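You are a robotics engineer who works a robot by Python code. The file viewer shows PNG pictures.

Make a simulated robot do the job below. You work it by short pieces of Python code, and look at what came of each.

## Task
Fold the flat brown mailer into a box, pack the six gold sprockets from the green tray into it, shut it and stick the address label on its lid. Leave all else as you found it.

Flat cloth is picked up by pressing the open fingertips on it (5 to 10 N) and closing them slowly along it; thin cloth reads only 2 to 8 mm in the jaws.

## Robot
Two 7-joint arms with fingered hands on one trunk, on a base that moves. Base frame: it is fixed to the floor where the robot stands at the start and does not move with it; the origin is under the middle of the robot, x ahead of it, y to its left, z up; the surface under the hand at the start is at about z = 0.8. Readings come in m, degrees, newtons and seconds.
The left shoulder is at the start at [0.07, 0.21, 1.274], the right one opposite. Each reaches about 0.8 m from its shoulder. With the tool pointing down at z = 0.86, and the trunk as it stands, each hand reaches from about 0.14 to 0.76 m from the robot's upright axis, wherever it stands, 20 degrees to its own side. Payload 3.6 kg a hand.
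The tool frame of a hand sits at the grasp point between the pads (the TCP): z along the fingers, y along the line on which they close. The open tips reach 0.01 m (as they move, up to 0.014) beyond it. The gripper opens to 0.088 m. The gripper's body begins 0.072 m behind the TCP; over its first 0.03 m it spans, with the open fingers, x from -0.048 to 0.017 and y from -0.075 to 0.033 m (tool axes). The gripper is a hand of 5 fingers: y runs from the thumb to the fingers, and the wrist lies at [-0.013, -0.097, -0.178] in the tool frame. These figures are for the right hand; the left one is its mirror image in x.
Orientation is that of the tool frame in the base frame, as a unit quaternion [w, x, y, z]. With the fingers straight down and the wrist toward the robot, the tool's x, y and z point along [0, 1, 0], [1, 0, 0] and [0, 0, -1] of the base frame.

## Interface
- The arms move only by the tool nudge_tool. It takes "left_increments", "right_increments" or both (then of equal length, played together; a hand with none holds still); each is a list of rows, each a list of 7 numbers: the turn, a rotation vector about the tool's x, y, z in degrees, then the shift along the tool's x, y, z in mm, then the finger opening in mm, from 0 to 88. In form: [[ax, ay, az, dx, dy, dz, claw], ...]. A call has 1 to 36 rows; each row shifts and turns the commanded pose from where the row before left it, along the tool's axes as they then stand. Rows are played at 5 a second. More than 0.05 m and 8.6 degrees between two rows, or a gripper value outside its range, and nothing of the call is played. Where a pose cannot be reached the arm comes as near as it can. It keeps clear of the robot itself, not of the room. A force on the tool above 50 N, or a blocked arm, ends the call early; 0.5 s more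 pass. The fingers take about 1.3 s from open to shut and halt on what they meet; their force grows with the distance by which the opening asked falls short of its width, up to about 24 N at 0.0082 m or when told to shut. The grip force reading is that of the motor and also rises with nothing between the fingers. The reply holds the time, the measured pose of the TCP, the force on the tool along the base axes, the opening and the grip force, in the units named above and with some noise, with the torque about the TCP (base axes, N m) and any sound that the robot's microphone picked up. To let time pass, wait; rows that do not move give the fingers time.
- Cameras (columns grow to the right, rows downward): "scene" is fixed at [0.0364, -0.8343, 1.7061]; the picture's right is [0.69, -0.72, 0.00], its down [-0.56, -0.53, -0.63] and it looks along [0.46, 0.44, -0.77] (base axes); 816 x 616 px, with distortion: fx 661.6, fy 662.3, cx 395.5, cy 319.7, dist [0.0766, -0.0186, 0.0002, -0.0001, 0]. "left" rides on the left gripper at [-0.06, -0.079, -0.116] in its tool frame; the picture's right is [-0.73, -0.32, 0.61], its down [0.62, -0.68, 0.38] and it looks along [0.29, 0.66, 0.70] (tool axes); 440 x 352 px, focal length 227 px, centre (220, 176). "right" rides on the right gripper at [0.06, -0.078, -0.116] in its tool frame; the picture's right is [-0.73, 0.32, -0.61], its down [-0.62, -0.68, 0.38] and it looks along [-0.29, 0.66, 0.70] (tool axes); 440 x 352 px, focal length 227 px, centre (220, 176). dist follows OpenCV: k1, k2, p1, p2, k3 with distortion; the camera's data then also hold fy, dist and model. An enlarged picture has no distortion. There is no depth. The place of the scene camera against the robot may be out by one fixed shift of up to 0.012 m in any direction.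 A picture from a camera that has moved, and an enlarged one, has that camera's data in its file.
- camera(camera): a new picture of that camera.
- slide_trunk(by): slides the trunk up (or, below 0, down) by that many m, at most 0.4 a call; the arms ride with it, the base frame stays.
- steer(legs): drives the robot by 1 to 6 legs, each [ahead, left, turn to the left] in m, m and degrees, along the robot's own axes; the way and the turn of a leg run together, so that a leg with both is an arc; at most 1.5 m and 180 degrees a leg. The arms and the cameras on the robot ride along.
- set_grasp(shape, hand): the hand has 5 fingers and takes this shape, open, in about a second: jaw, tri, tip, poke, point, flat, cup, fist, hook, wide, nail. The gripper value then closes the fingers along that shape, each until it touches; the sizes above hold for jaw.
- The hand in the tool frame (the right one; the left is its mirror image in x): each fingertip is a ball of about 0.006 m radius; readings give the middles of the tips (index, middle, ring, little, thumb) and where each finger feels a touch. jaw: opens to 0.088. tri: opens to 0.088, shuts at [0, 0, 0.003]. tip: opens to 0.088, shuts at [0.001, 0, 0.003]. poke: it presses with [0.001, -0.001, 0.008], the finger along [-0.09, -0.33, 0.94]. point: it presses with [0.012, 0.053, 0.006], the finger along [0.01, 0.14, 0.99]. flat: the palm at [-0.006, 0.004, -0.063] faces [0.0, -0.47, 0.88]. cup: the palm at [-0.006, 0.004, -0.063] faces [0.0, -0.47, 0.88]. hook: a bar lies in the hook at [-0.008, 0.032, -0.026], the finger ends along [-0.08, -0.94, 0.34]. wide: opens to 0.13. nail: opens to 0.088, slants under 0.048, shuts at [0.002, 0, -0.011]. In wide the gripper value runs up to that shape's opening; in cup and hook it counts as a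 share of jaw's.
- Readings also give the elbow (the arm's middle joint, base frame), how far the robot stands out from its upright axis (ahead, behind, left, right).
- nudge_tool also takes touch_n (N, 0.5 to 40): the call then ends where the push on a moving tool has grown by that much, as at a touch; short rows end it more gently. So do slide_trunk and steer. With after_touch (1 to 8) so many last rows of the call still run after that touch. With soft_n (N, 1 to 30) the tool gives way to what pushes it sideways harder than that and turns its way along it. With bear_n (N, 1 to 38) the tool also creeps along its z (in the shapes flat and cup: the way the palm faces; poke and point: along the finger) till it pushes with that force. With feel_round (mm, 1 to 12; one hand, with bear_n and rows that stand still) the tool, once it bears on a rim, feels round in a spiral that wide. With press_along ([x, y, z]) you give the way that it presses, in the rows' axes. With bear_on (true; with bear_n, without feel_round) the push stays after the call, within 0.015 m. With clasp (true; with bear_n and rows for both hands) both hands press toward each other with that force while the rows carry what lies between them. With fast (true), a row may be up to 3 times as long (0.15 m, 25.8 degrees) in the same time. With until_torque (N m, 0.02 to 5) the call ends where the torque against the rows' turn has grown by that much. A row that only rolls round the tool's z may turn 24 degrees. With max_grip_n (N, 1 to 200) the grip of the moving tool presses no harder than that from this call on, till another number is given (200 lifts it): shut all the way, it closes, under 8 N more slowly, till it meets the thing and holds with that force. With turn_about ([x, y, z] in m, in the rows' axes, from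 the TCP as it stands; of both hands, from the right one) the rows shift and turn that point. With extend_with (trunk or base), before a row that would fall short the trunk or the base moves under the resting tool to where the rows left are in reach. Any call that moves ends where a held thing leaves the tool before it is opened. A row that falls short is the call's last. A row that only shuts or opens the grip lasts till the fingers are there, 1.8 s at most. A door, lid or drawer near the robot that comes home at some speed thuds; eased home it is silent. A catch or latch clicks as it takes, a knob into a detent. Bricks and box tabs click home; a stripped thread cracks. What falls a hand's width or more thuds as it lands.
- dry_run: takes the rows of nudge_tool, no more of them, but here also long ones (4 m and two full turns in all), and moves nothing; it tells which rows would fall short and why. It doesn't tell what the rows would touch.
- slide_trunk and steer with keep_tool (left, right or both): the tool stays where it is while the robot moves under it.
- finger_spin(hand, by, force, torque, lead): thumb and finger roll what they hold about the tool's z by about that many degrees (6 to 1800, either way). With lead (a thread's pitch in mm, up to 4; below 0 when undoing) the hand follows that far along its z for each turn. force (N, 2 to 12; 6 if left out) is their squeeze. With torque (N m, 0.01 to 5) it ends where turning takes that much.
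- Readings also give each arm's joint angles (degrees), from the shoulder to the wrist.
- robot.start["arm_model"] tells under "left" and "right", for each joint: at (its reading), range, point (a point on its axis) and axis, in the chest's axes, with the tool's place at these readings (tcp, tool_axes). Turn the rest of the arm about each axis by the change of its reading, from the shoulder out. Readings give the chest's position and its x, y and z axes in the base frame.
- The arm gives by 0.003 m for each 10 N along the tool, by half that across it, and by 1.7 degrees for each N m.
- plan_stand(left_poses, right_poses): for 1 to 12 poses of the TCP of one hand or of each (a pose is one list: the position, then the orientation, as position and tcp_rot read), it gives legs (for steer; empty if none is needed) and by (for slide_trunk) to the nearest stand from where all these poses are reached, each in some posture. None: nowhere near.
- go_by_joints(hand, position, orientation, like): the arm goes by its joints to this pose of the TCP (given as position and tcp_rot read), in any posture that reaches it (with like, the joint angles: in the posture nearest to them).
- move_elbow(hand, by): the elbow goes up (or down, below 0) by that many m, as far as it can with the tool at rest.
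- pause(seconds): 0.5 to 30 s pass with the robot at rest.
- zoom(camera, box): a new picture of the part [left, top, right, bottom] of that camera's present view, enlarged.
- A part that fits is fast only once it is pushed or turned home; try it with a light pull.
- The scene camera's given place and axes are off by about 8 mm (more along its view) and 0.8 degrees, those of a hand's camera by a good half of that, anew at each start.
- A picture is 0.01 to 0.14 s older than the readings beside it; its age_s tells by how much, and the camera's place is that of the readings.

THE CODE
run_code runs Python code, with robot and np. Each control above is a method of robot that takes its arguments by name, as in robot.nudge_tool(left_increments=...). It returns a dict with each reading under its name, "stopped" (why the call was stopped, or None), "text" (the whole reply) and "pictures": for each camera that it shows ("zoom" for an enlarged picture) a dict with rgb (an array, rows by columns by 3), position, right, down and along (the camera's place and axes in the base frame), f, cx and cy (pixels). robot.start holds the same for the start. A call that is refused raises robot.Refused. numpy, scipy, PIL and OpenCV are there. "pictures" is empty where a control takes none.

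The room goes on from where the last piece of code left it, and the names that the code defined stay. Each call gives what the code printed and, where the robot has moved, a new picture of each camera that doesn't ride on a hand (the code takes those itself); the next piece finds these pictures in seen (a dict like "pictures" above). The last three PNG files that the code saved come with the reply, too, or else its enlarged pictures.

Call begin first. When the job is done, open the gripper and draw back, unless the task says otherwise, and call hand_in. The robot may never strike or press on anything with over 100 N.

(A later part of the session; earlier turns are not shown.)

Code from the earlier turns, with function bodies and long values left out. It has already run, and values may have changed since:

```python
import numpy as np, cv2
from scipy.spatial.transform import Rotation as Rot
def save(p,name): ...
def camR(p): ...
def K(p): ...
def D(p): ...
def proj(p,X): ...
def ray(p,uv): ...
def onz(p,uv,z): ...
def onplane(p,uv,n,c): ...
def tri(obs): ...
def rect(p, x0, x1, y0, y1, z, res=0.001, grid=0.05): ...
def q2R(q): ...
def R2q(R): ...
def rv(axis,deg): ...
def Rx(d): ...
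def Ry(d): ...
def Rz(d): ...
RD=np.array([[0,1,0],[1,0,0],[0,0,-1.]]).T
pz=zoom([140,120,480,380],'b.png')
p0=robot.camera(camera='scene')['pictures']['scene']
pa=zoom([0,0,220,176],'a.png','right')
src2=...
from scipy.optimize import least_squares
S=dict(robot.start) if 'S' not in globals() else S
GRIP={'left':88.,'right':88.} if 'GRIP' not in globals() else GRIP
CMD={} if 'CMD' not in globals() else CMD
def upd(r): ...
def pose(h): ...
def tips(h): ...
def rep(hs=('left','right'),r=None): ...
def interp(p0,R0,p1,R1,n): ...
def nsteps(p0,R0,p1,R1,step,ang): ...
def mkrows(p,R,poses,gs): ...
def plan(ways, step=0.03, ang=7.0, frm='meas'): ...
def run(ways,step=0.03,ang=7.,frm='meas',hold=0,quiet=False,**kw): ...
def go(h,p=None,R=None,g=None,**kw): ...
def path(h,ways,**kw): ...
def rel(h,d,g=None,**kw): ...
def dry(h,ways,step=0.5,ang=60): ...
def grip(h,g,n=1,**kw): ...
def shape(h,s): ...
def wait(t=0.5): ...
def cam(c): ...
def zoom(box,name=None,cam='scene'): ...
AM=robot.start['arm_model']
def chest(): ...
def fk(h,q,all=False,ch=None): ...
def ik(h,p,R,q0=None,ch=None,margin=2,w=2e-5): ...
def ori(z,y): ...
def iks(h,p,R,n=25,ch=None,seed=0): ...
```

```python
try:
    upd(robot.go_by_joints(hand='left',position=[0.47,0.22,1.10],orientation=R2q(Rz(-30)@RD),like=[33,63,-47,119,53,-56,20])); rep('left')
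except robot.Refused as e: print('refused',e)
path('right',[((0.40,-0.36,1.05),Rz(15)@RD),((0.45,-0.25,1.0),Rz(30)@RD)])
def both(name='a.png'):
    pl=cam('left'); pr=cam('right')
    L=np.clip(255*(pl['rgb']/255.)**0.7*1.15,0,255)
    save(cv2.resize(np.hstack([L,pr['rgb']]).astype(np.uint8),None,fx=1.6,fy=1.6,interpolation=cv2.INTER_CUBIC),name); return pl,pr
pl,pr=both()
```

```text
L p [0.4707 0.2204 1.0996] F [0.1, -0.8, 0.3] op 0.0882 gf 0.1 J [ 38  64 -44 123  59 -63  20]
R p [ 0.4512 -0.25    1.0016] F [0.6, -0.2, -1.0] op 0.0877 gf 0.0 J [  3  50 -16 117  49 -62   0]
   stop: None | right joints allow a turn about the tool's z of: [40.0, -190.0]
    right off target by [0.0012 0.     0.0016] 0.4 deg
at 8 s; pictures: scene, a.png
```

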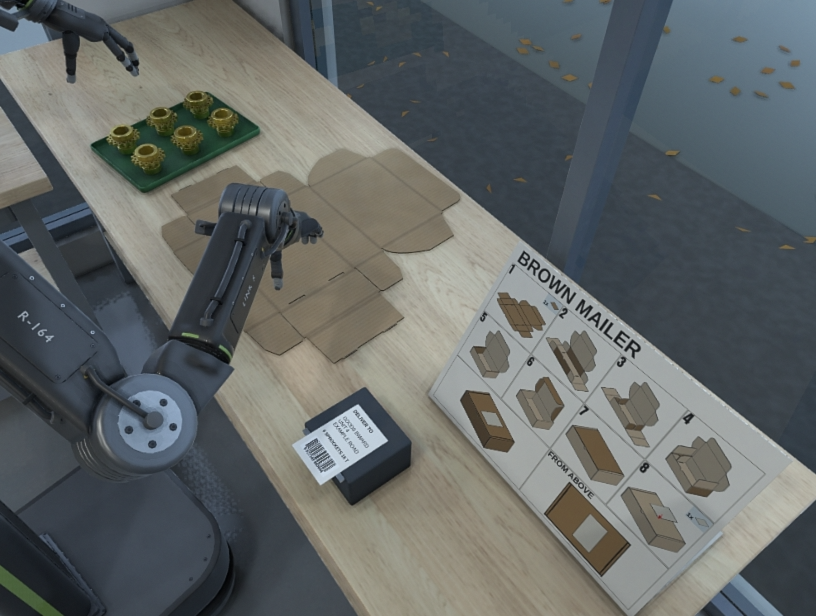

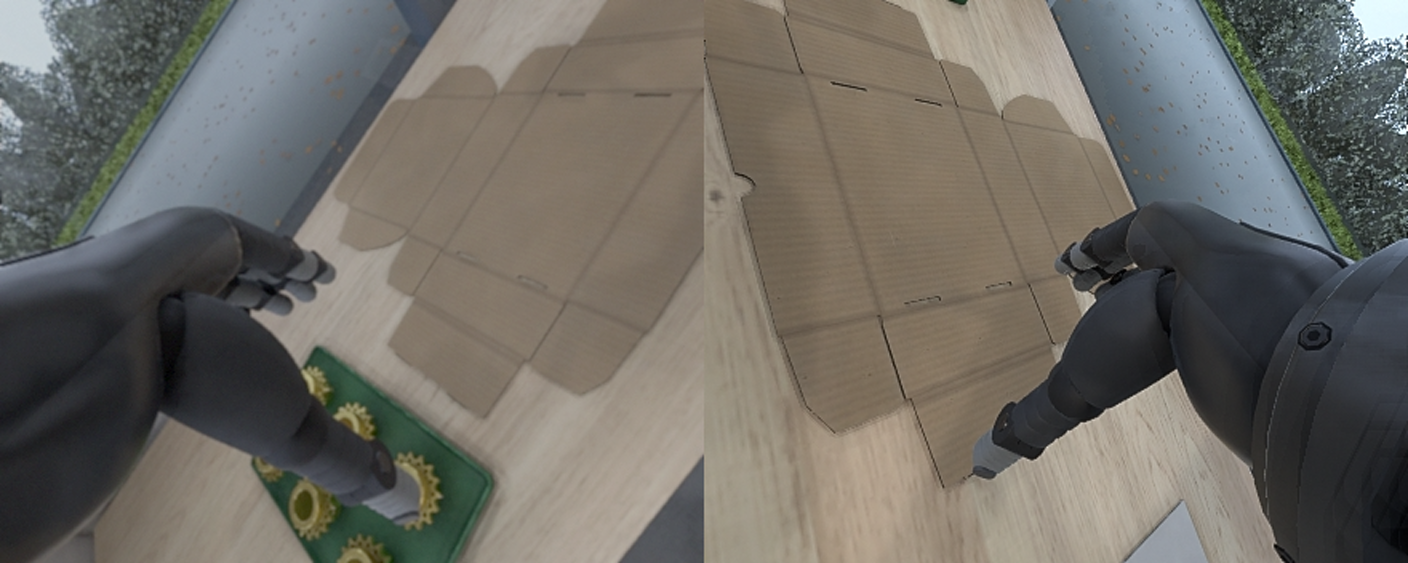

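```python
VW=[('left',pl),('right',pr),('scene',p0),('scene',pz),('right',pa)]
def snapv(h):
    p=cam(h); VW.append((h,p)); return p
ims=[]
for pR,yR,pL,yL in [((0.47,-0.25,0.90),30,(0.47,0.17,0.93),-30),((0.44,-0.15,0.93),0,(0.46,0.15,0.95),0),((0.52,-0.22,0.95),60,(0.52,0.15,0.95),-60),((0.58,-0.20,1.0),20,(0.58,0.15,1.0),-20)]:
    run({'right':[(pR,Rz(yR)@RD)],'left':[(pL,Rz(yL)@RD)]},hold=2)
    a=snapv('left'); b=snapv('right')
    ims.append(np.hstack([np.clip(a['rgb']*1.6,0,255),b['rgb']]))
save(np.vstack(ims),'a.png')
```

```text
R p [ 0.4691 -0.2501  0.8994] F [-0.6, -0.1, 0.0] op 0.0877 gf 0.1 J [  4  41 -23  99  45 -49  -9]
L p [0.4688 0.1691 0.9311] F [0.7, 0.3, -0.4] op 0.0882 gf 0.1 J [ 24  48 -53 107  34 -49  23]
   stop: None | left_mean force: [0.46, 0.33, -0.13] ; right_mean force: [0.17, -0.05, -0.25] ; left joints allow a turn about the tool's z of: [180.0, -40.0] ; right joints allow a turn about the tool's z of: [90.0, -170.0]
R p [ 0.4386 -0.1491  0.9306] F [0.0, -0.3, 0.6] op 0.0877 gf 0.0 J [ -2  18 -23 116  -2 -73  30]
L p [0.4605 0.1512 0.9499] F [0.0, 0.3, 0.4] op 0.0882 gf 0.0 J [ 18  38 -47 115   9 -74  55]
   stop: None | left_mean force: [-0.07, 0.34, 0.48] ; right_mean force: [-0.03, -0.45, -0.04] ; left joints allow a turn about the tool's z of: [220.0, -10.0] ; right joints allow a turn about the tool's z of: [30.0, -230.0]
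R p [ 0.5206 -0.2217  0.9516] F [-0.2, -0.5, 0.9] op 0.0877 gf 0.0 J [ 25  39 -29  86  70 -65 -46]
L p [0.5203 0.1494 0.9485] F [0.2, 0.5, 0.4] op 0.0882 gf 0.0 J [ 41  42 -59  88  74 -50 -29]
   stop: None | left_mean force: [-0.26, 0.06, -0.36] ; right_mean force: [-0.07, 0.12, -0.08] ; left joints allow a turn about the tool's z of: [80.0, -80.0] ; right joints allow a turn about the tool's z of: [100.0, -70.0]
    right off target by [ 0.0006 -0.0017  0.0016] 0.2 deg
R p [ 0.5798 -0.1993  1.    ] F [0.0, 0.7, -0.5] op 0.0877 gf 0.1 J [ 28  30 -28  93  36 -67   6]
L p [0.5803 0.1492 1.0017] F [0.4, 0.2, -0.5] op 0.0882 gf 0.0 J [ 43  37 -55  93  39 -60  27]
   stop: None | left_mean force: [0.09, 0.44, -0.42] ; right_mean force: [0.21, -0.63, 0.02] ; left joints allow a turn about the tool's z of: [90.0, -40.0] ; right joints allow a turn about the tool's z of: [30.0, -80.0]
at 17 s; pictures: scene, a.png
```

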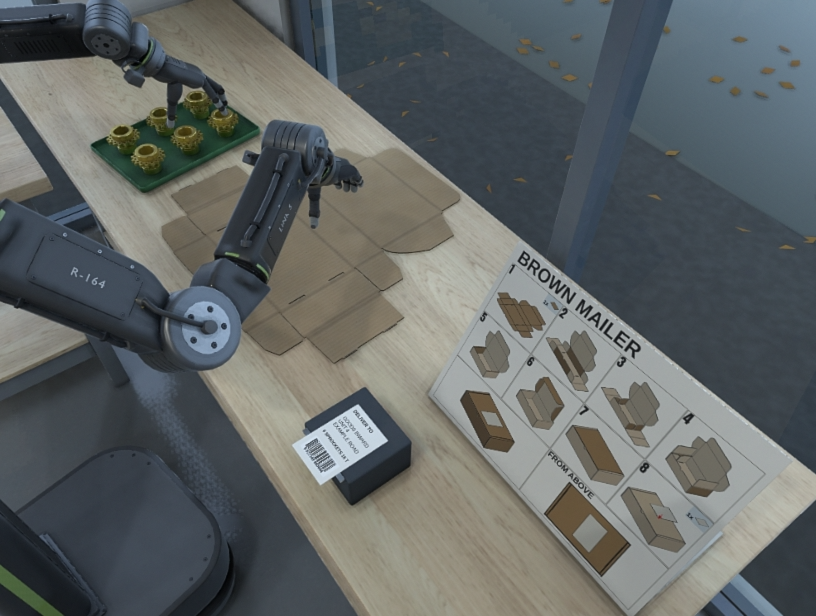

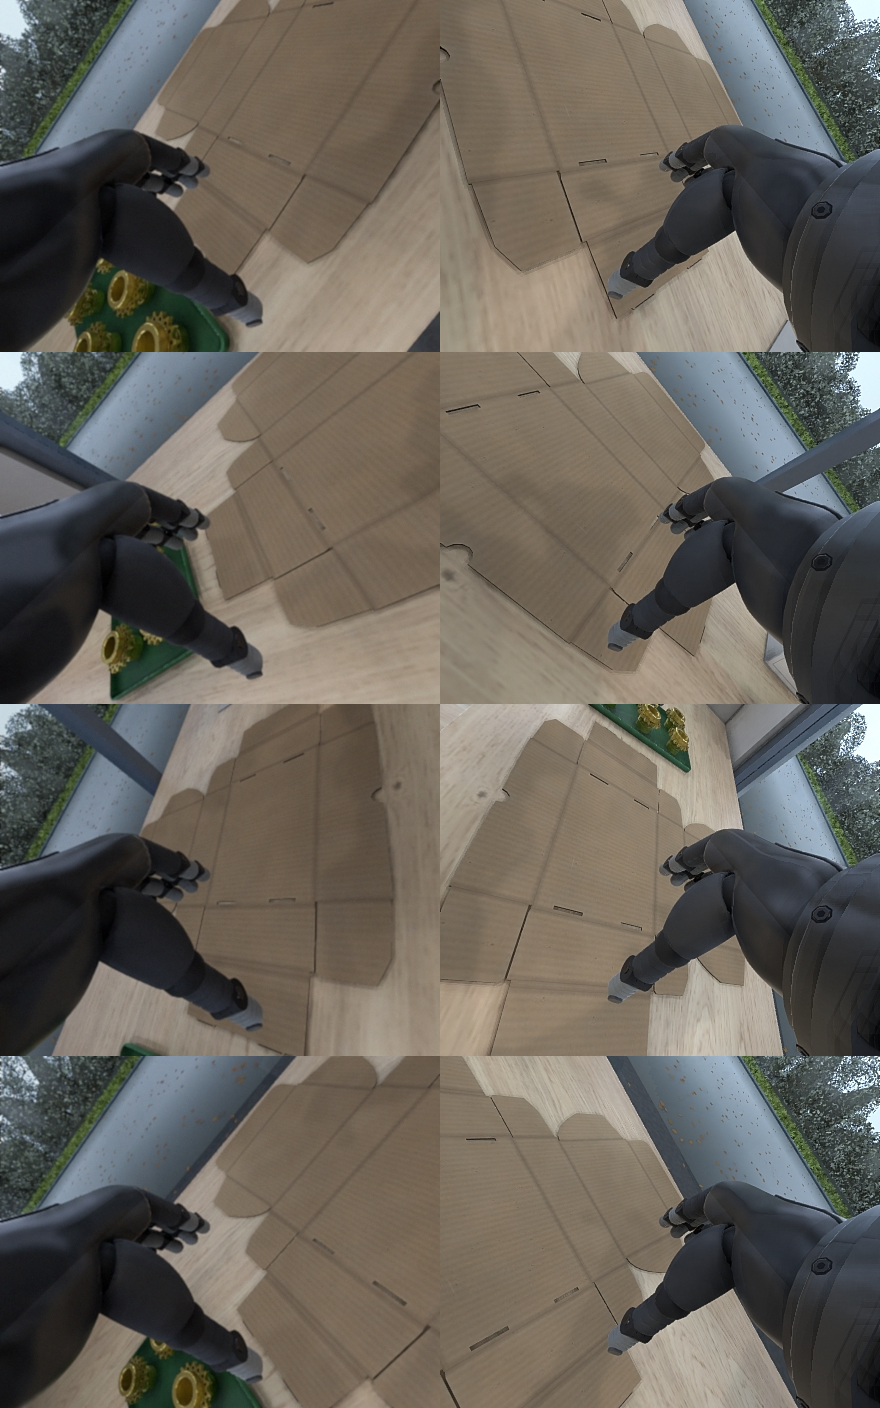

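```python
go('left',(0.52,0.05,1.0),Rz(-45)@RD,quiet=True)
go('right',(0.42,-0.42,1.05),Rz(10)@RD,quiet=True)
ims=[]
c=proj(p0,pose('left')[0]+[-0.02,0.02,0.05])[0]
for s,g in [('jaw',88),('jaw',0),('nail',48),('nail',20),('nail',0),('tip',20),('poke',88),('point',88),('flat',88),('hook',88),('cup',88),('tri',10)]:
    if S['left_shape']!=s: shape('left',s)
    if g!=88:
        upd(robot.nudge_tool(left_increments=[[0,0,0,0,0,0,g]]*3)); GRIP['left']=g
    print(s,g,S['left_opening'],(np.array(S['left_fingertips'])*1000).round(0).astype(int).tolist())
    z=zoom([c[0]-80,c[1]-60,c[0]+80,c[1]+60]); im=cv2.resize(z['rgb'],(408,306),interpolation=cv2.INTER_AREA); im=np.clip(255*(im/255.)**0.7,0,255).astype(np.uint8); cv2.putText(im,s+str(g),(5,20),0,0.7,(255,0,0),2); ims.append(im)
save(np.vstack([np.hstack(ims[i:i+3]) for i in range(0,12,3)]),'a.png')
```

```text
jaw 88 0.0882 [[-5, 49, 2], [8, 50, 4], [23, 50, 0], [36, 48, -16], [0, -50, 1]]
jaw 0 0.0 [[-5, 2, 2], [6, 2, 3], [23, 2, 0], [36, 5, -10], [0, 0, 1]]
nail 48 0.0473 [[0, 30, -11], [6, -3, -40], [21, -6, -46], [30, -6, -52], [0, -30, -11]]
nail 20 0.0202 [[-2, 16, -10], [6, -3, -39], [21, -6, -46], [32, -6, -52], [-2, -17, -10]]
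nail 0 0.0 [[-5, 2, -11], [7, -3, -45], [21, -6, -50], [30, -7, -55], [0, -5, -13]]
tip 20 0.0184 [[-1, 16, 4], [7, -3, -40], [20, -6, -47], [31, -7, -53], [0, -17, 3]]
poke 88 0.0 [[-2, 2, 4], [8, -3, -35], [21, -5, -43], [32, -7, -46], [-9, 1, -34]]
point 88 0.0 [[-11, 53, 0], [8, -7, -44], [21, -9, -48], [31, -9, -51], [-15, 28, -22]]
flat 88 0.0809 [[-10, 80, -20], [10, 84, -12], [27, 76, -14], [46, 54, -22], [-36, 47, -40]]
hook 88 0.0404 [[-8, 29, -13], [8, 33, -6], [24, 27, -13], [40, 20, -24], [-42, 41, -36]]
cup 88 0.055 [[-16, 82, -21], [8, 87, -16], [31, 81, -21], [54, 62, -29], [-45, 36, -30]]
tri 10 0.0106 [[-7, 11, 4], [6, 12, 3], [21, -6, -47], [31, -6, -51], [0, -11, 2]]
at 44 s; pictures: scene, a.png
```

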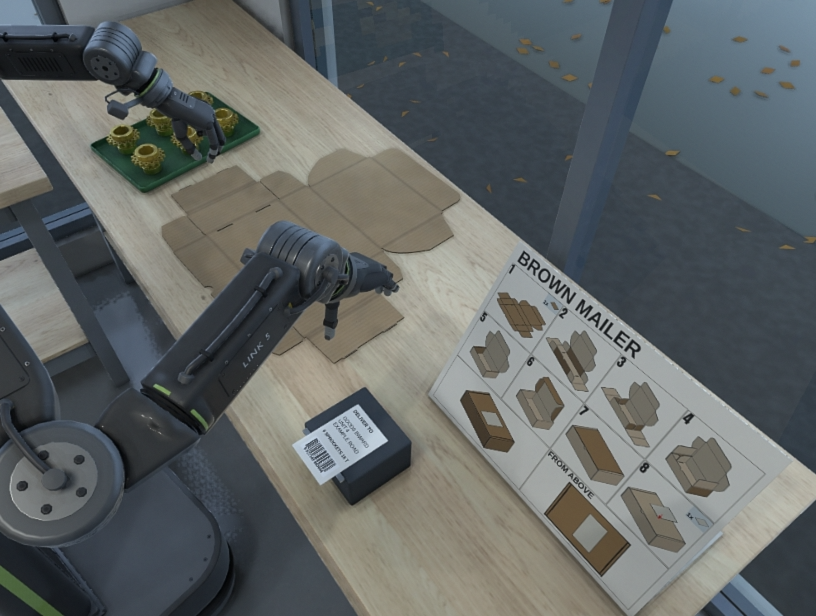

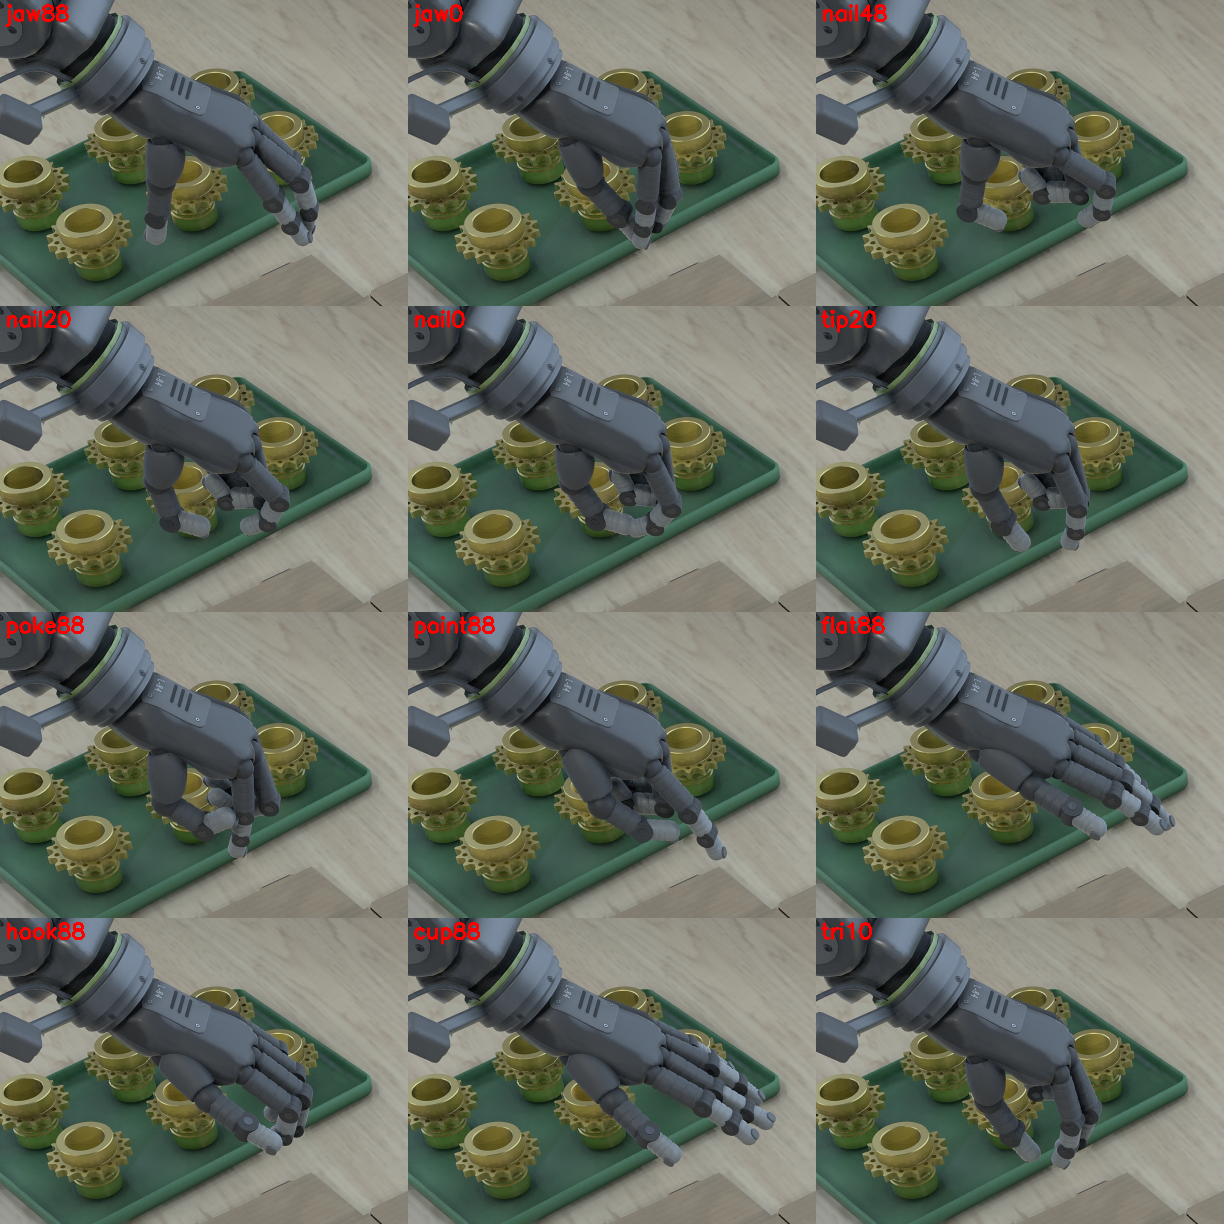

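```python
_rep=rep
def rep(hs=('left','right'),r=None):
    if isinstance(hs,str): hs=[hs]
    for h in hs:
        p,R=pose(h)
        print(h[0].upper(),'p',np.round(p,4),'F',S[h+'_force'],'op',S[h+'_opening'],'gf',S[h+'_gripper_force'],'J',np.round(S[h+'_joint angles']).astype(int))
    ex=[l for l in S['text'].split('\n') if 'joints allow' not in l and not any(l.startswith(k) for k in ('time','left_p','left_tcp','left_force','left_fingertips','left_w','left_o','left_g','left_s','left_j','left_e','right_p','right_tcp','right_force','right_fingertips','right_w','right_o','right_g','right_s','right_j','right_e','trunk travel','robot x','stands','chest'))]
    if S['stopped'] or ex: print('   stop:',S['stopped'],'|',' ; '.join(ex))
shape('left','poke'); shape('right','poke')
def touch(h,d,n=2.,step=0.003,**kw):
    r=rel(h,d,step=step,touch_n=n,**kw); return r
for h,p,R in [('right',(0.40,-0.29,0.83),Rz(20)@RD),('right',(0.53,-0.08,0.83),Rz(20)@RD),('left',(0.43,0.24,0.83),Rz(-20)@RD),('left',(0.53,0.02,0.83),Rz(-20)@RD)]:
    path(h,[((p[0],p[1],0.95),R),(p,R)],quiet=True)
    touch(h,(0,0,-0.045),2.,step=0.002); wait(0.5); print(tips(h)[0],S[h+'_mean force'] if h+'_mean force' in S else None)
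    rel(h,(0,0,0.1),quiet=True)
    if p[0]>0.5: go(h,(0.45,0.25 if h=='left' else -0.3,0.98),quiet=True)
```

```text
R p [ 0.4    -0.2918  0.8097] F [0.1, -0.6, 0.3] op 0.0002 gf 0.1 J [-11  38 -17  92  38 -33  -7]
   stop: stopped in row 13 (right hand): the force on the tool changed by as much as was asked; the commanded pose now lies on the row's line, as far along as the tool got | stopped in row 13 (right hand): the force on the tool changed by as much as was asked; the commanded pose now lies on the row's line, as far along as the tool got
    right off target by [ 0.0008 -0.0016  0.0236] 0.0 deg
[ 0.3989 -0.2899  0.8076] [0.32, -0.4, 0.23]
R p [ 0.5287 -0.0811  0.812 ] F [-0.2, -0.6, 0.6] op 0.0002 gf 0.1 J [ 19  11 -36  69  12 -43  12]
   stop: stopped in row 11 (right hand): the force on the tool changed by as much as was asked; the commanded pose now lies on the row's line, as far along as the tool got | right_touch: [[0.004, 0.0023, 0.0097], -, -, -, -] ; stopped in row 11 (right hand): the force on the tool changed by as much as was asked; the commanded pose now lies on the row's line, as far along as the tool got
    right off target by [-0.0005 -0.0005  0.0294] 0.0 deg
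[ 0.5281 -0.0797  0.8087] [-0.08, -0.31, 0.82]
L p [0.4293 0.2401 0.809 ] F [0.1, 0.4, 0.2] op 0.0 gf 0.1 J [ 12  48 -54  90  19 -28  35]
   stop: stopped in row 13 (left hand): the force on the tool changed by as much as was asked; the commanded pose now lies on the row's line, as far along as the tool got | stopped in row 13 (left hand): the force on the tool changed by as much as was asked; the commanded pose now lies on the row's line, as far along as the tool got
    left off target by [ 0.0009 -0.001   0.0243] 0.2 deg
[0.4292 0.2374 0.8073] [-0.25, -0.08, 0.05]
L p [0.5324 0.0181 0.812 ] F [-0.3, -0.4, 1.2] op 0.0 gf 0.2 J [ 30  11 -60  62  11 -40  37]
   stop: stopped in row 11 (left hand): the force on the tool changed by as much as was asked; the commanded pose now lies on the row's line, as far along as the tool got | left_touch: [[-0.004, 0.0028, 0.0095], -, -, -, -] ; stopped in row 11 (left hand): the force on the tool changed by as much as was asked; the commanded pose now lies on the row's line, as far along as the tool got
    left off target by [0.0018 0.0006 0.0284] 0.0 deg
[0.5314 0.0165 0.8094] [-0.52, -0.29, 1.32]
at 85 s; pictures: scene
```

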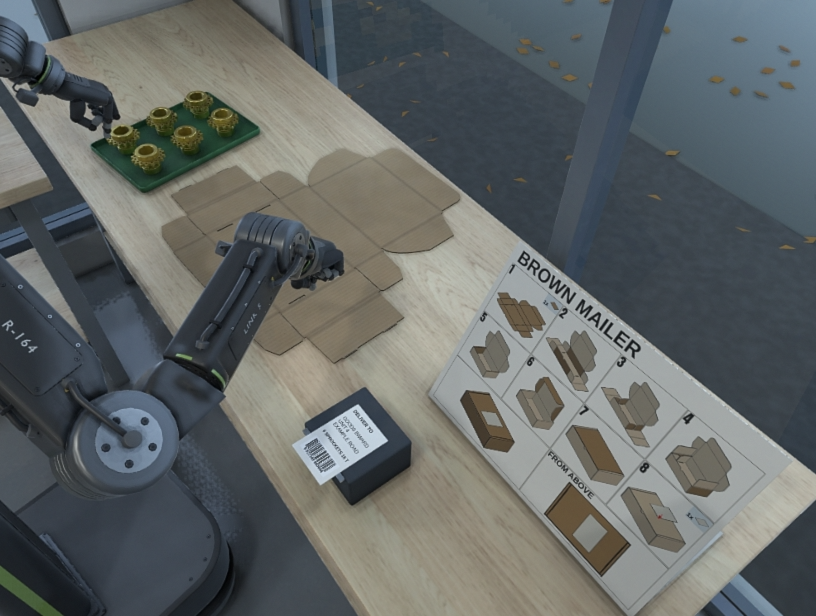

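```python
X0,X1,Y0,Y1,RES=0.33,0.93,-0.36,0.30,0.0008
def rg_(p,z=0.802):
    xs=np.arange(X1,X0,-RES); ys=np.arange(Y1,Y0,-RES); XX,YY=np.meshgrid(xs,ys,indexing='ij')
    P3=np.c_[XX.ravel(),YY.ravel(),np.full(XX.size,z)]
    uv=proj(p,P3).reshape(XX.shape+(2,)).astype(np.float32); front=((P3-p['position'])@p['along']>0.02).reshape(XX.shape)
    g=cv2.cvtColor(np.asarray(p['rgb']).astype(np.uint8),cv2.COLOR_RGB2GRAY).astype(np.float32)
    rgb=np.asarray(p['rgb']).astype(np.float32); ok=((rgb[...,0]-rgb[...,2])>0.08*rgb[...,0]).astype(np.uint8); ok=cv2.morphologyEx(ok,cv2.MORPH_CLOSE,np.ones((5,5)))
    im=cv2.remap(np.log(g+10),uv[...,0],uv[...,1],cv2.INTER_LINEAR); m=cv2.remap(ok,uv[...,0],uv[...,1],cv2.INTER_NEAREST)*front
    hp=cv2.GaussianBlur(im,(0,0),2.0)-cv2.GaussianBlur(im,(0,0),10)
    return hp,cv2.erode(m.astype(np.uint8),np.ones((15,15)))
RG=[rg_(p) for h,p in VW]
LM=[(0.60,0.076),(0.511,0.086),(0.573,-0.169),(0.485,-0.160),(0.392,-0.025),(0.472,0.097),(0.642,0.078),(0.613,-0.178),(0.444,-0.16),(0.711,0.064),(0.685,-0.18),(0.436,-0.235),(0.605,-0.255),(0.647,0.15),(0.48,0.17),(0.435,-0.31),(0.588,-0.328),(0.65,0.227),(0.495,0.245),(0.86,0.04),(0.845,-0.195)]
ref=3; obs=[]
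def px(x,y): return int(round((Y1-y)/RES)),int(round((X1-x)/RES))
for li,(x,y) in enumerate(LM):
    u,v=px(x,y); W=32; T=RG[ref][0][v-W:v+W+1,u-W:u+W+1]
    for vi,(hp,m) in enumerate(RG):
        Sr=24; A=hp[max(v-W-Sr,0):v+W+Sr+1,max(u-W-Sr,0):u+W+Sr+1]
        if A.shape!=(2*(W+Sr)+1,)*2: continue
        c=cv2.matchTemplate(A,T,cv2.TM_CCOEFF_NORMED); j,i=np.unravel_index(c.argmax(),c.shape)
        if c.max()<0.62 or min(i,j)==0 or max(i,j)==2*Sr: continue
        uu,vv=u+i-Sr,v+j-Sr
        if m[vv-W+8:vv+W-7,uu-W+8:uu+W-7].mean()<0.97: continue
        di=(c[j,i-1]-c[j,i+1])/(2*(c[j,i-1]-2*c[j,i]+c[j,i+1])); dj=(c[j-1,i]-c[j+1,i])/(2*(c[j-1,i]-2*c[j,i]+c[j+1,i]))
        Xw=[X1-(vv+dj)*RES,Y1-(uu+di)*RES,0.802]; obs.append((li,vi,proj(VW[vi][1],Xw)[0],c.max()))
print(len(obs),[sum(o[1]==i for o in obs) for i in range(len(VW))])
def corr(p,c):
    R=camR(p); R2=Rot.from_rotvec(c[3:]).as_matrix()@R; q=dict(p); q['position']=np.array(p['position'])+R.T@c[:3]; q['right'],q['down'],q['along']=R2; return q
ci={'scene':0,'left':1,'right':2}
def resid(x):
    C=x[:18].reshape(3,6); L=x[18:].reshape(-1,3); V=[corr(p,C[ci[h]]) for h,p in VW]; r=[]
    for li,vi,uv,c in obs:
        w=onz(V[vi],uv,L[li,2])[0]; r+=list((w-L[li])[:2]/0.001)
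    r+=list(C[0,:3]/0.012)+list(C[0,3:]/0.014)+list(C[1:,:3].ravel()/0.004)+list(C[1:,3:].ravel()/0.007)
    r+=list((L[:4,2]-0.802)/0.0005)+list((L[4:,2]-0.802)/0.01)+list((L[:,:2]-np.array(LM)).ravel()/0.05)
    return np.array(r)
x0=np.r_[np.zeros(18),np.c_[np.array(LM),np.full(len(LM),0.802)].ravel()]
s=least_squares(resid,x0,loss='soft_l1',x_scale=0.001)
C=s.x[:18].reshape(3,6); print(C[:,:3]*1000,np.degrees(C[:,3:])); r=resid(s.x)[:2*len(obs)]; print('med',np.median(abs(r)),np.percentile(abs(r),90),'before',np.median(abs(resid(x0)[:2*len(obs)])))
for i,l in enumerate(s.x[18:].reshape(-1,3)): print(LM[i],l,sum(o[0]==i for o in obs))
```

```text
45 [1, 1, 16, 18, 3, 0, 0, 1, 3, 1, 0, 1, 0]
[[-19.7453  24.4087  -8.8845]
 [ -0.2105   2.4923  13.14  ]
 [  1.6668   0.8372  -0.0203]] [[-0.447  -0.2124 -4.7363]
 [ 0.5895 -0.1427  0.6299]
 [-0.3866  2.4041  1.9915]]
med 0.33787984626021395 1.041781405474396 before 0.43797723047500625
(0.6, 0.076) [0.6116 0.0851 0.8021] 5
(0.511, 0.086) [0.524 0.104 0.802] 2
(0.573, -0.169) [ 0.5626 -0.1681  0.8019] 4
(0.485, -0.16) [ 0.4768 -0.1508  0.802 ] 2
(0.392, -0.025) [ 0.396  -0.002   0.8029] 2
(0.472, 0.097) [0.4856 0.1184 0.8032] 2
(0.642, 0.078) [0.6534 0.0827 0.8025] 2
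(0.613, -0.178) [ 0.6025 -0.1797  0.7995] 3
(0.444, -0.16) [ 0.4354 -0.1472  0.8023] 2
(0.711, 0.064) [0.7015 0.061  0.8014] 1
(0.685, -0.18) [ 0.6717 -0.1884  0.8015] 2
(0.436, -0.235) [ 0.421  -0.224   0.8021] 2
(0.605, -0.255) [ 0.5807 -0.2638  0.8107] 3
(0.647, 0.15) [0.665  0.1576 0.8029] 2
(0.48, 0.17) [0.5009 0.1951 0.8035] 2
(0.435, -0.31) [ 0.4124 -0.3009  0.8026] 2
(0.588, -0.328) [ 0.588 -0.328  0.802] 0
(0.65, 0.227) [0.6752 0.2385 0.8033] 2
(0.495, 0.245) [0.5217 0.2726 0.8038] 2
(0.86, 0.04) [0.8966 0.0558 0.7669] 2
(0.845, -0.195) [ 0.8242 -0.1734  0.8003] 1
at 85 s; pictures: none, as the robot has not moved
```

```python
ims=[]
for vi in (3,1,0,6,9,10):
    im=rect(VW[vi][1],0.35,0.75,-0.34,0.28,0.802,res=0.001); 
    if VW[vi][0]=='left': im=np.clip(im*1.5,0,255).astype(np.uint8)
    ims.append(im)
save(np.vstack([np.hstack(ims[i:i+2]) for i in (0,2,4)]),'a.png')
```

```text
at 85 s; pictures: a.png
```

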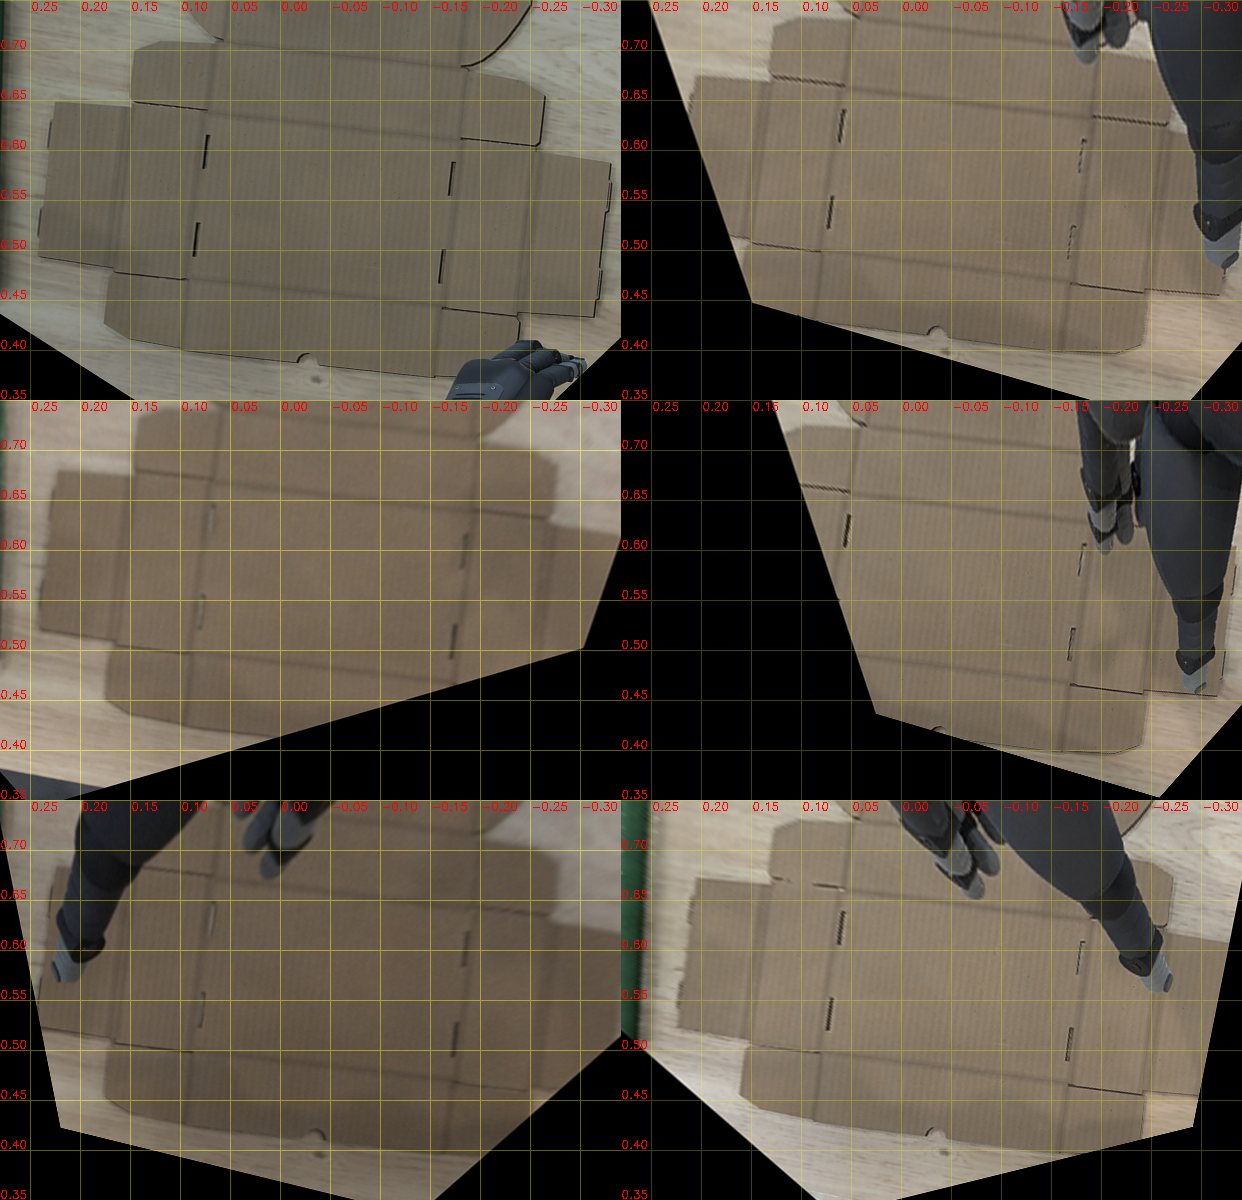

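```python
C=np.zeros((3,6)); C[0,:3]=camR(p0)@np.array([0.024,-0.011,0])
LM2=[(x+0.024,y-0.011) for x,y in LM]
for it in range(2):
    V=[corr(p,C[ci[h]]) for h,p in VW]; RG=[rg_(p) for p in V]; obs=[]
    for li,(x,y) in enumerate(LM2):
        u,v=px(x,y); W=36; Sr=14 if it==0 else 8
        good=[vi for vi,(hp,m) in enumerate(RG) if min(u,v)>W+Sr and m[v-W:v+W+1,u-W:u+W+1].shape==(2*W+1,)*2 and m[v-W+6:v+W-5,u-W+6:u+W-5].mean()>0.98]
        if len(good)<2: continue
        T=np.mean([np.clip(RG[vi][0][v-W:v+W+1,u-W:u+W+1],-.08,.08) for vi in good],0) if it else np.clip(RG[[g for g in (1,10,0,3,*good) if g in good][0]][0][v-W:v+W+1,u-W:u+W+1],-.08,.08)
        for vi in good:
            A=np.clip(RG[vi][0][v-W-Sr:v+W+Sr+1,u-W-Sr:u+W+Sr+1],-.08,.08)
            if A.shape!=(2*(W+Sr)+1,)*2: continue
            c=cv2.matchTemplate(A,T.astype(np.float32),cv2.TM_CCOEFF_NORMED); j,i=np.unravel_index(c.argmax(),c.shape)
            if c.max()<0.55 or min(i,j)==0 or max(i,j)==2*Sr: continue
            uu,vv=u+i-Sr,v+j-Sr
            di=(c[j,i-1]-c[j,i+1])/(2*(c[j,i-1]-2*c[j,i]+c[j,i+1])); dj=(c[j-1,i]-c[j+1,i])/(2*(c[j-1,i]-2*c[j,i]+c[j+1,i]))
            obs.append((li,vi,proj(V[vi],[X1-(vv+dj)*RES,Y1-(uu+di)*RES,0.802])[0],c.max()))
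    print(len(obs),[sum(o[1]==i for o in obs) for i in range(len(VW))])
    LM_=LM; LM=LM2
    x0=np.r_[C.ravel(),np.c_[np.array(LM2),np.full(len(LM2),0.802)].ravel()]
    s=least_squares(resid,x0,loss='soft_l1',x_scale=0.001,max_nfev=25); LM=LM_
    C=s.x[:18].reshape(3,6); print(C[:,:3]*1000,np.degrees(C[:,3:])); r=s.fun[:2*len(obs)]; print('med',np.median(abs(r)),np.percentile(abs(r),90))
for i,l in enumerate(s.x[18:].reshape(-1,3)): print(np.round(LM2[i],3),l,sum(o[0]==i for o in obs))
```

```text
111 [9, 12, 15, 15, 5, 5, 5, 3, 5, 11, 12, 5, 9]
[[ 17.3283  -7.7546 -15.5187]
 [  3.6319   0.5224   5.1467]
 [  7.0889   3.2726 -10.0999]] [[ 0.1239 -0.4009 -0.5167]
 [-0.3514 -0.1081 -0.1933]
 [-0.3781  0.4254  0.1215]]
med 0.30715254403995695 0.8425983579554133
145 [16, 12, 16, 17, 9, 9, 5, 8, 8, 13, 14, 9, 9]
[[ 15.7575  -8.3327 -15.8983]
 [  3.6115  -0.3125   5.6325]
 [  6.1007   2.8423 -10.5567]] [[ 0.1241 -0.479  -0.434 ]
 [-0.1703 -0.1111 -0.1258]
 [-0.4127  0.2551  0.205 ]]
med 0.34354883205517384 0.8961380914174037
[0.624 0.065] [0.6243 0.0656 0.8017] 11
[0.535 0.075] [0.5348 0.0752 0.8023] 9
[ 0.597 -0.18 ] [ 0.5975 -0.1794  0.802 ] 8
[ 0.509 -0.171] [ 0.5096 -0.1708  0.802 ] 10
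[ 0.416 -0.036] [ 0.4172 -0.034   0.7992] 4
[0.496 0.086] [0.4962 0.0863 0.8026] 8
[0.666 0.067] [0.6665 0.0679 0.8018] 12
[ 0.637 -0.189] [ 0.6382 -0.1881  0.8014] 7
[ 0.468 -0.171] [ 0.468  -0.1707  0.8017] 8
[0.735 0.053] [0.7367 0.0543 0.8006] 9
[ 0.709 -0.191] [ 0.7111 -0.1905  0.8005] 8
[ 0.46  -0.246] [ 0.4594 -0.2452  0.8025] 4
[ 0.629 -0.266] [ 0.6323 -0.2649  0.7989] 5
[0.671 0.139] [0.6714 0.1402 0.8013] 8
[0.504 0.159] [0.5047 0.1596 0.8013] 7
[ 0.459 -0.321] [ 0.4603 -0.3201  0.8004] 4
[ 0.612 -0.339] [ 0.612 -0.339  0.802] 0
[0.674 0.216] [0.674  0.2163 0.8021] 5
[0.519 0.234] [0.5189 0.2352 0.8015] 4
[0.884 0.029] [0.8864 0.0304 0.8008] 8
[ 0.869 -0.206] [ 0.8757 -0.2072  0.7985] 6
at 85 s; pictures: none, as the robot has not moved
```

```python
CAL=C.copy(); np.save('cal.npy',CAL)
def cam(c):
    p=corr(robot.camera(camera=c)['pictures'][c],CAL[ci[c]]); p['name']=c; return p
def zoom(box,name=None,cam='scene'):
    p=corr(robot.zoom(camera=cam,box=[int(round(b)) for b in box])['pictures']['zoom'],CAL[ci[cam]]); p['name']=cam
    if name: save(p,name)
    return p
SC=corr(p0,CAL[0])
BX=dict(c=np.array([0.5666,-0.0524,0.8]),yaw=-6.05)
def B(u,v,w=0.):  # box frame: u away from robot, v left, w up from table
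    return BX['c']+Rz(BX['yaw'])@np.array([u,v,w],float)
def Bv(u,v,w=0.): return Rz(BX['yaw'])@np.array([u,v,w],float)
def toB(p): return (np.array(p)-BX['c'])@Rz(BX['yaw'])
def RB(R): return Rz(BX['yaw'])@R
def rectB(p,u0,u1,v0,v1,w,res=0.0005,grid=0.02,gam=0.8):
    q=dict(p); Rb=Rz(BX['yaw']); q['position']=toB(p['position'])
    for k in ('right','down','along'): q[k]=np.array(p[k])@Rb
    q['rgb']=np.clip(255*(np.asarray(p['rgb'])/255.)**gam*(1.3 if p.get('name')=='left' else 1),0,255)
    return rect(q,u0,u1,v0,v1,w,res,grid)
run({'right':[((0.36,-0.42,1.05),Rz(10)@RD)],'left':[((0.45,0.3,1.05),Rz(-20)@RD)]},quiet=True)
z1=zoom([210,220,420,378]); z2=zoom([150,130,360,288]); z3=zoom([280,130,480,280])
save(rectB(z1,-0.17,0.17,-0.30,0.0,0.002,res=0.0004),'a.png')
save(rectB(z2,-0.17,0.17,0.0,0.30,0.002,res=0.0004),'b.png')
save(rectB(z3,0.07,0.41,-0.22,0.22,0.002,res=0.0004),'c.png')
```

```text
at 86 s; pictures: scene, a.png, b.png, c.png
```

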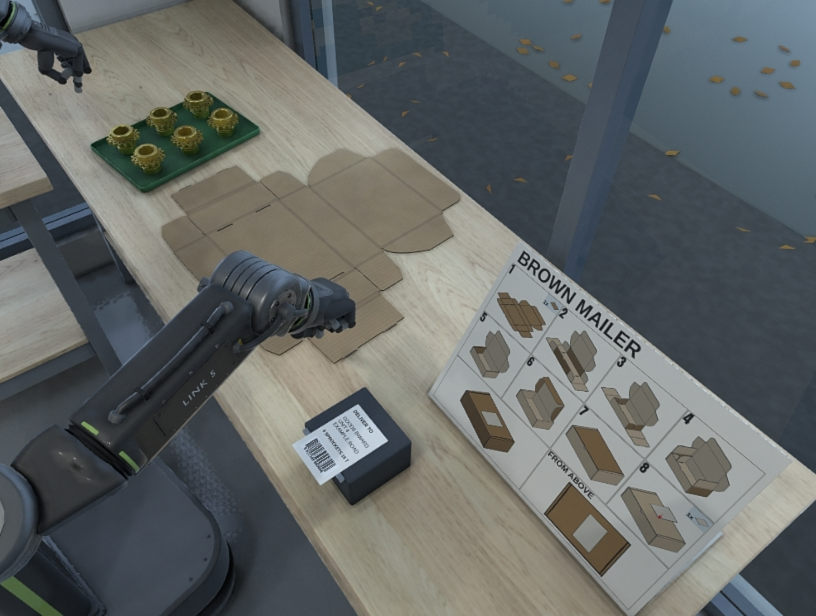

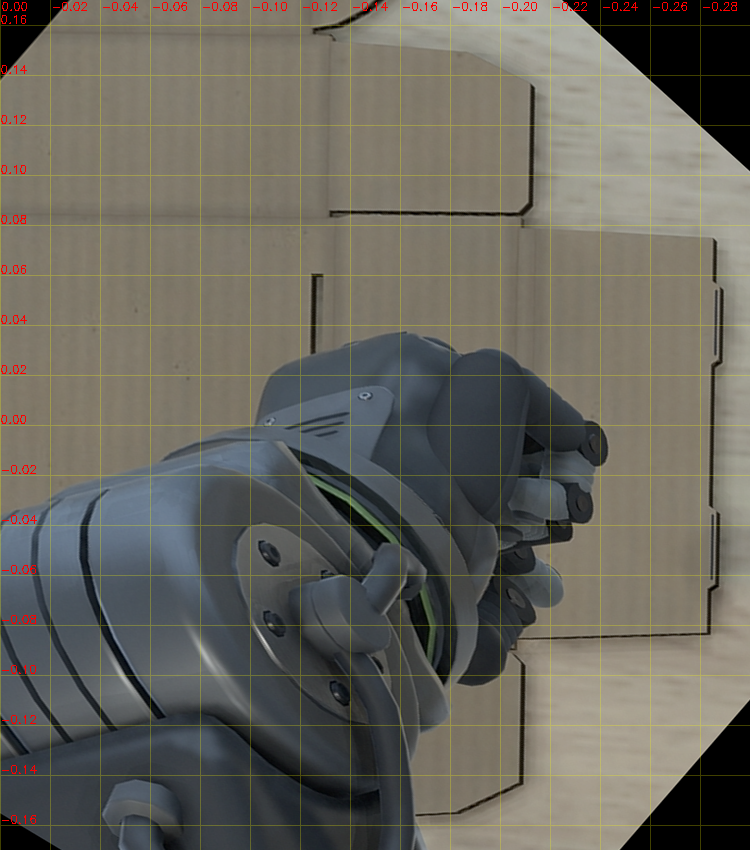

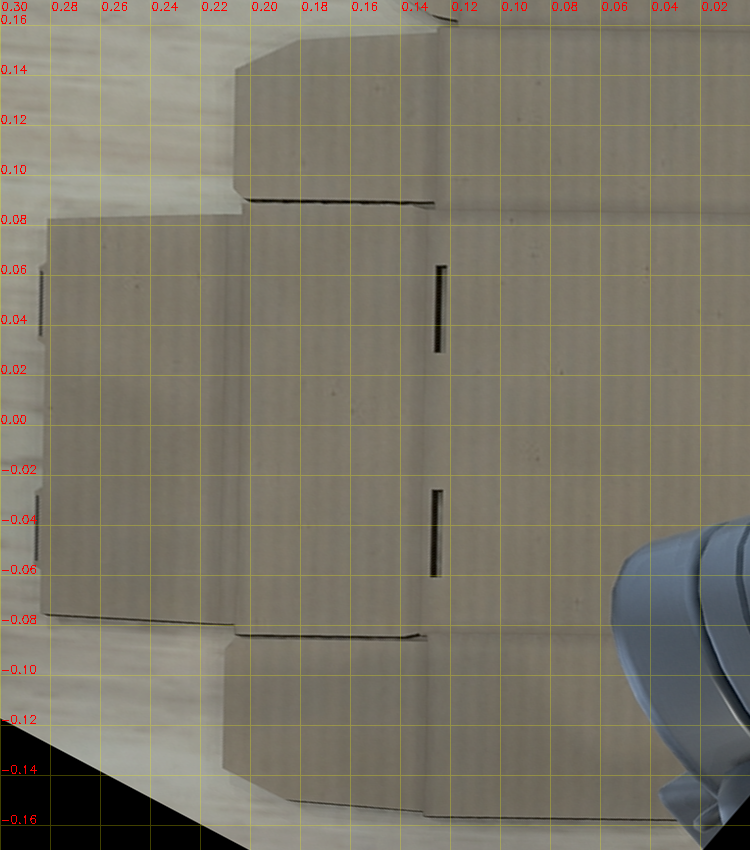

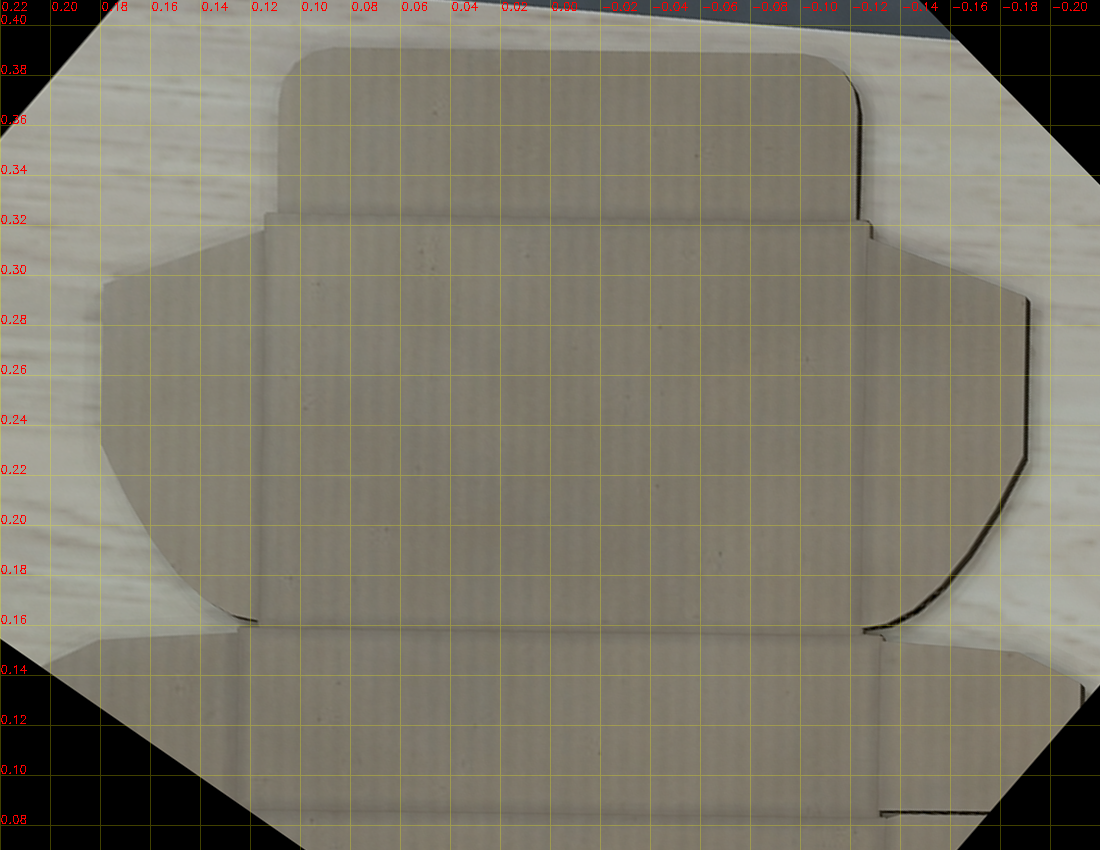

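```python
BX['c']=B(-0.0005,-0.0008); BX['yaw']=-6.9
shape('left','jaw'); shape('right','nail')
RL=RB(Rz(-70)@RD)
path('left',[(B(0.0,0.14,0.15),RL,70),(B(0.02,0.055,0.04),RL,70)])
touch('left',(0,0,-0.04),3,step=0.002)
upd(robot.nudge_tool(left_increments=[[0,0,0,0,0,0,70]]*4,bear_n=8,bear_on=True)); rep('left')
RR=RB(Ry(-3)@RD)
print(RR)
path('right',[(B(-0.14,-0.15,0.12),RR,46),(B(-0.145,-0.07,0.02),RR,46)],hold=2)
print(toB(tips('right')))
pl,pr=both()
```

```text
L p [0.5886 0.0221 0.8702] F [0.0, -0.1, 0.4] op 0.0697 gf 0.1 J [ 54  -3 -52  14  85 -52 -83]
   stop: None | left hand out of reach, approached as far as the arm can: row 14 (row 14: the arm is stretched; short by 0.008 m and 0.0 degrees)
    left off target by [-0.0039  0.023   0.0302] 0.2 deg
L p [0.5827 0.019  0.8594] F [0.2, -0.4, -0.5] op 0.0697 gf 0.0 J [ 54  -2 -64  15  97 -50 -83]
   stop: None | left hand out of reach, approached as far as the arm can: row 9 (row 9: the arm is stretched; short by 0.003 m and 0.0 degrees)
    left off target by [-0.0059 -0.0031  0.0292] 0.2 deg
L p [0.5813 0.0197 0.8567] F [-0.5, 0.2, 0.6] op 0.0697 gf 0.1 J [ 54  -2 -64  15  97 -50 -84]
   stop: None | left_mean force: [-0.25, -0.45, 0.14] ; left hand out of reach, approached as far as the arm can: row 2 (row 2: the arm is stretched; short by 0.0 m and 0.0 degrees) ; right_mean force: [-0.01, 0.43, -0.03]
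[[ 0.1201  0.9914  0.052 ]
 [ 0.9928 -0.12   -0.0063]
 [ 0.      0.0523 -0.9986]]
R p [ 0.413  -0.1043  0.8182] F [-0.2, -0.1, -1.2] op 0.0453 gf 0.1 J [ -6  12 -33  95 -24 -56  51]
   stop: None | left_mean force: [-0.26, 0.2, -0.09] ; right_mean force: [0.43, 0.79, -1.16]
    right off target by [-0.0007  0.0009 -0.0018] 0.6 deg
[[-0.1183 -0.0678  0.0306]
 [-0.1508 -0.0763  0.058 ]
 [-0.154  -0.0892  0.0645]
 [-0.1556 -0.1003  0.0694]
 [-0.1747 -0.0691  0.0274]]
at 98 s; pictures: scene, a.png
```

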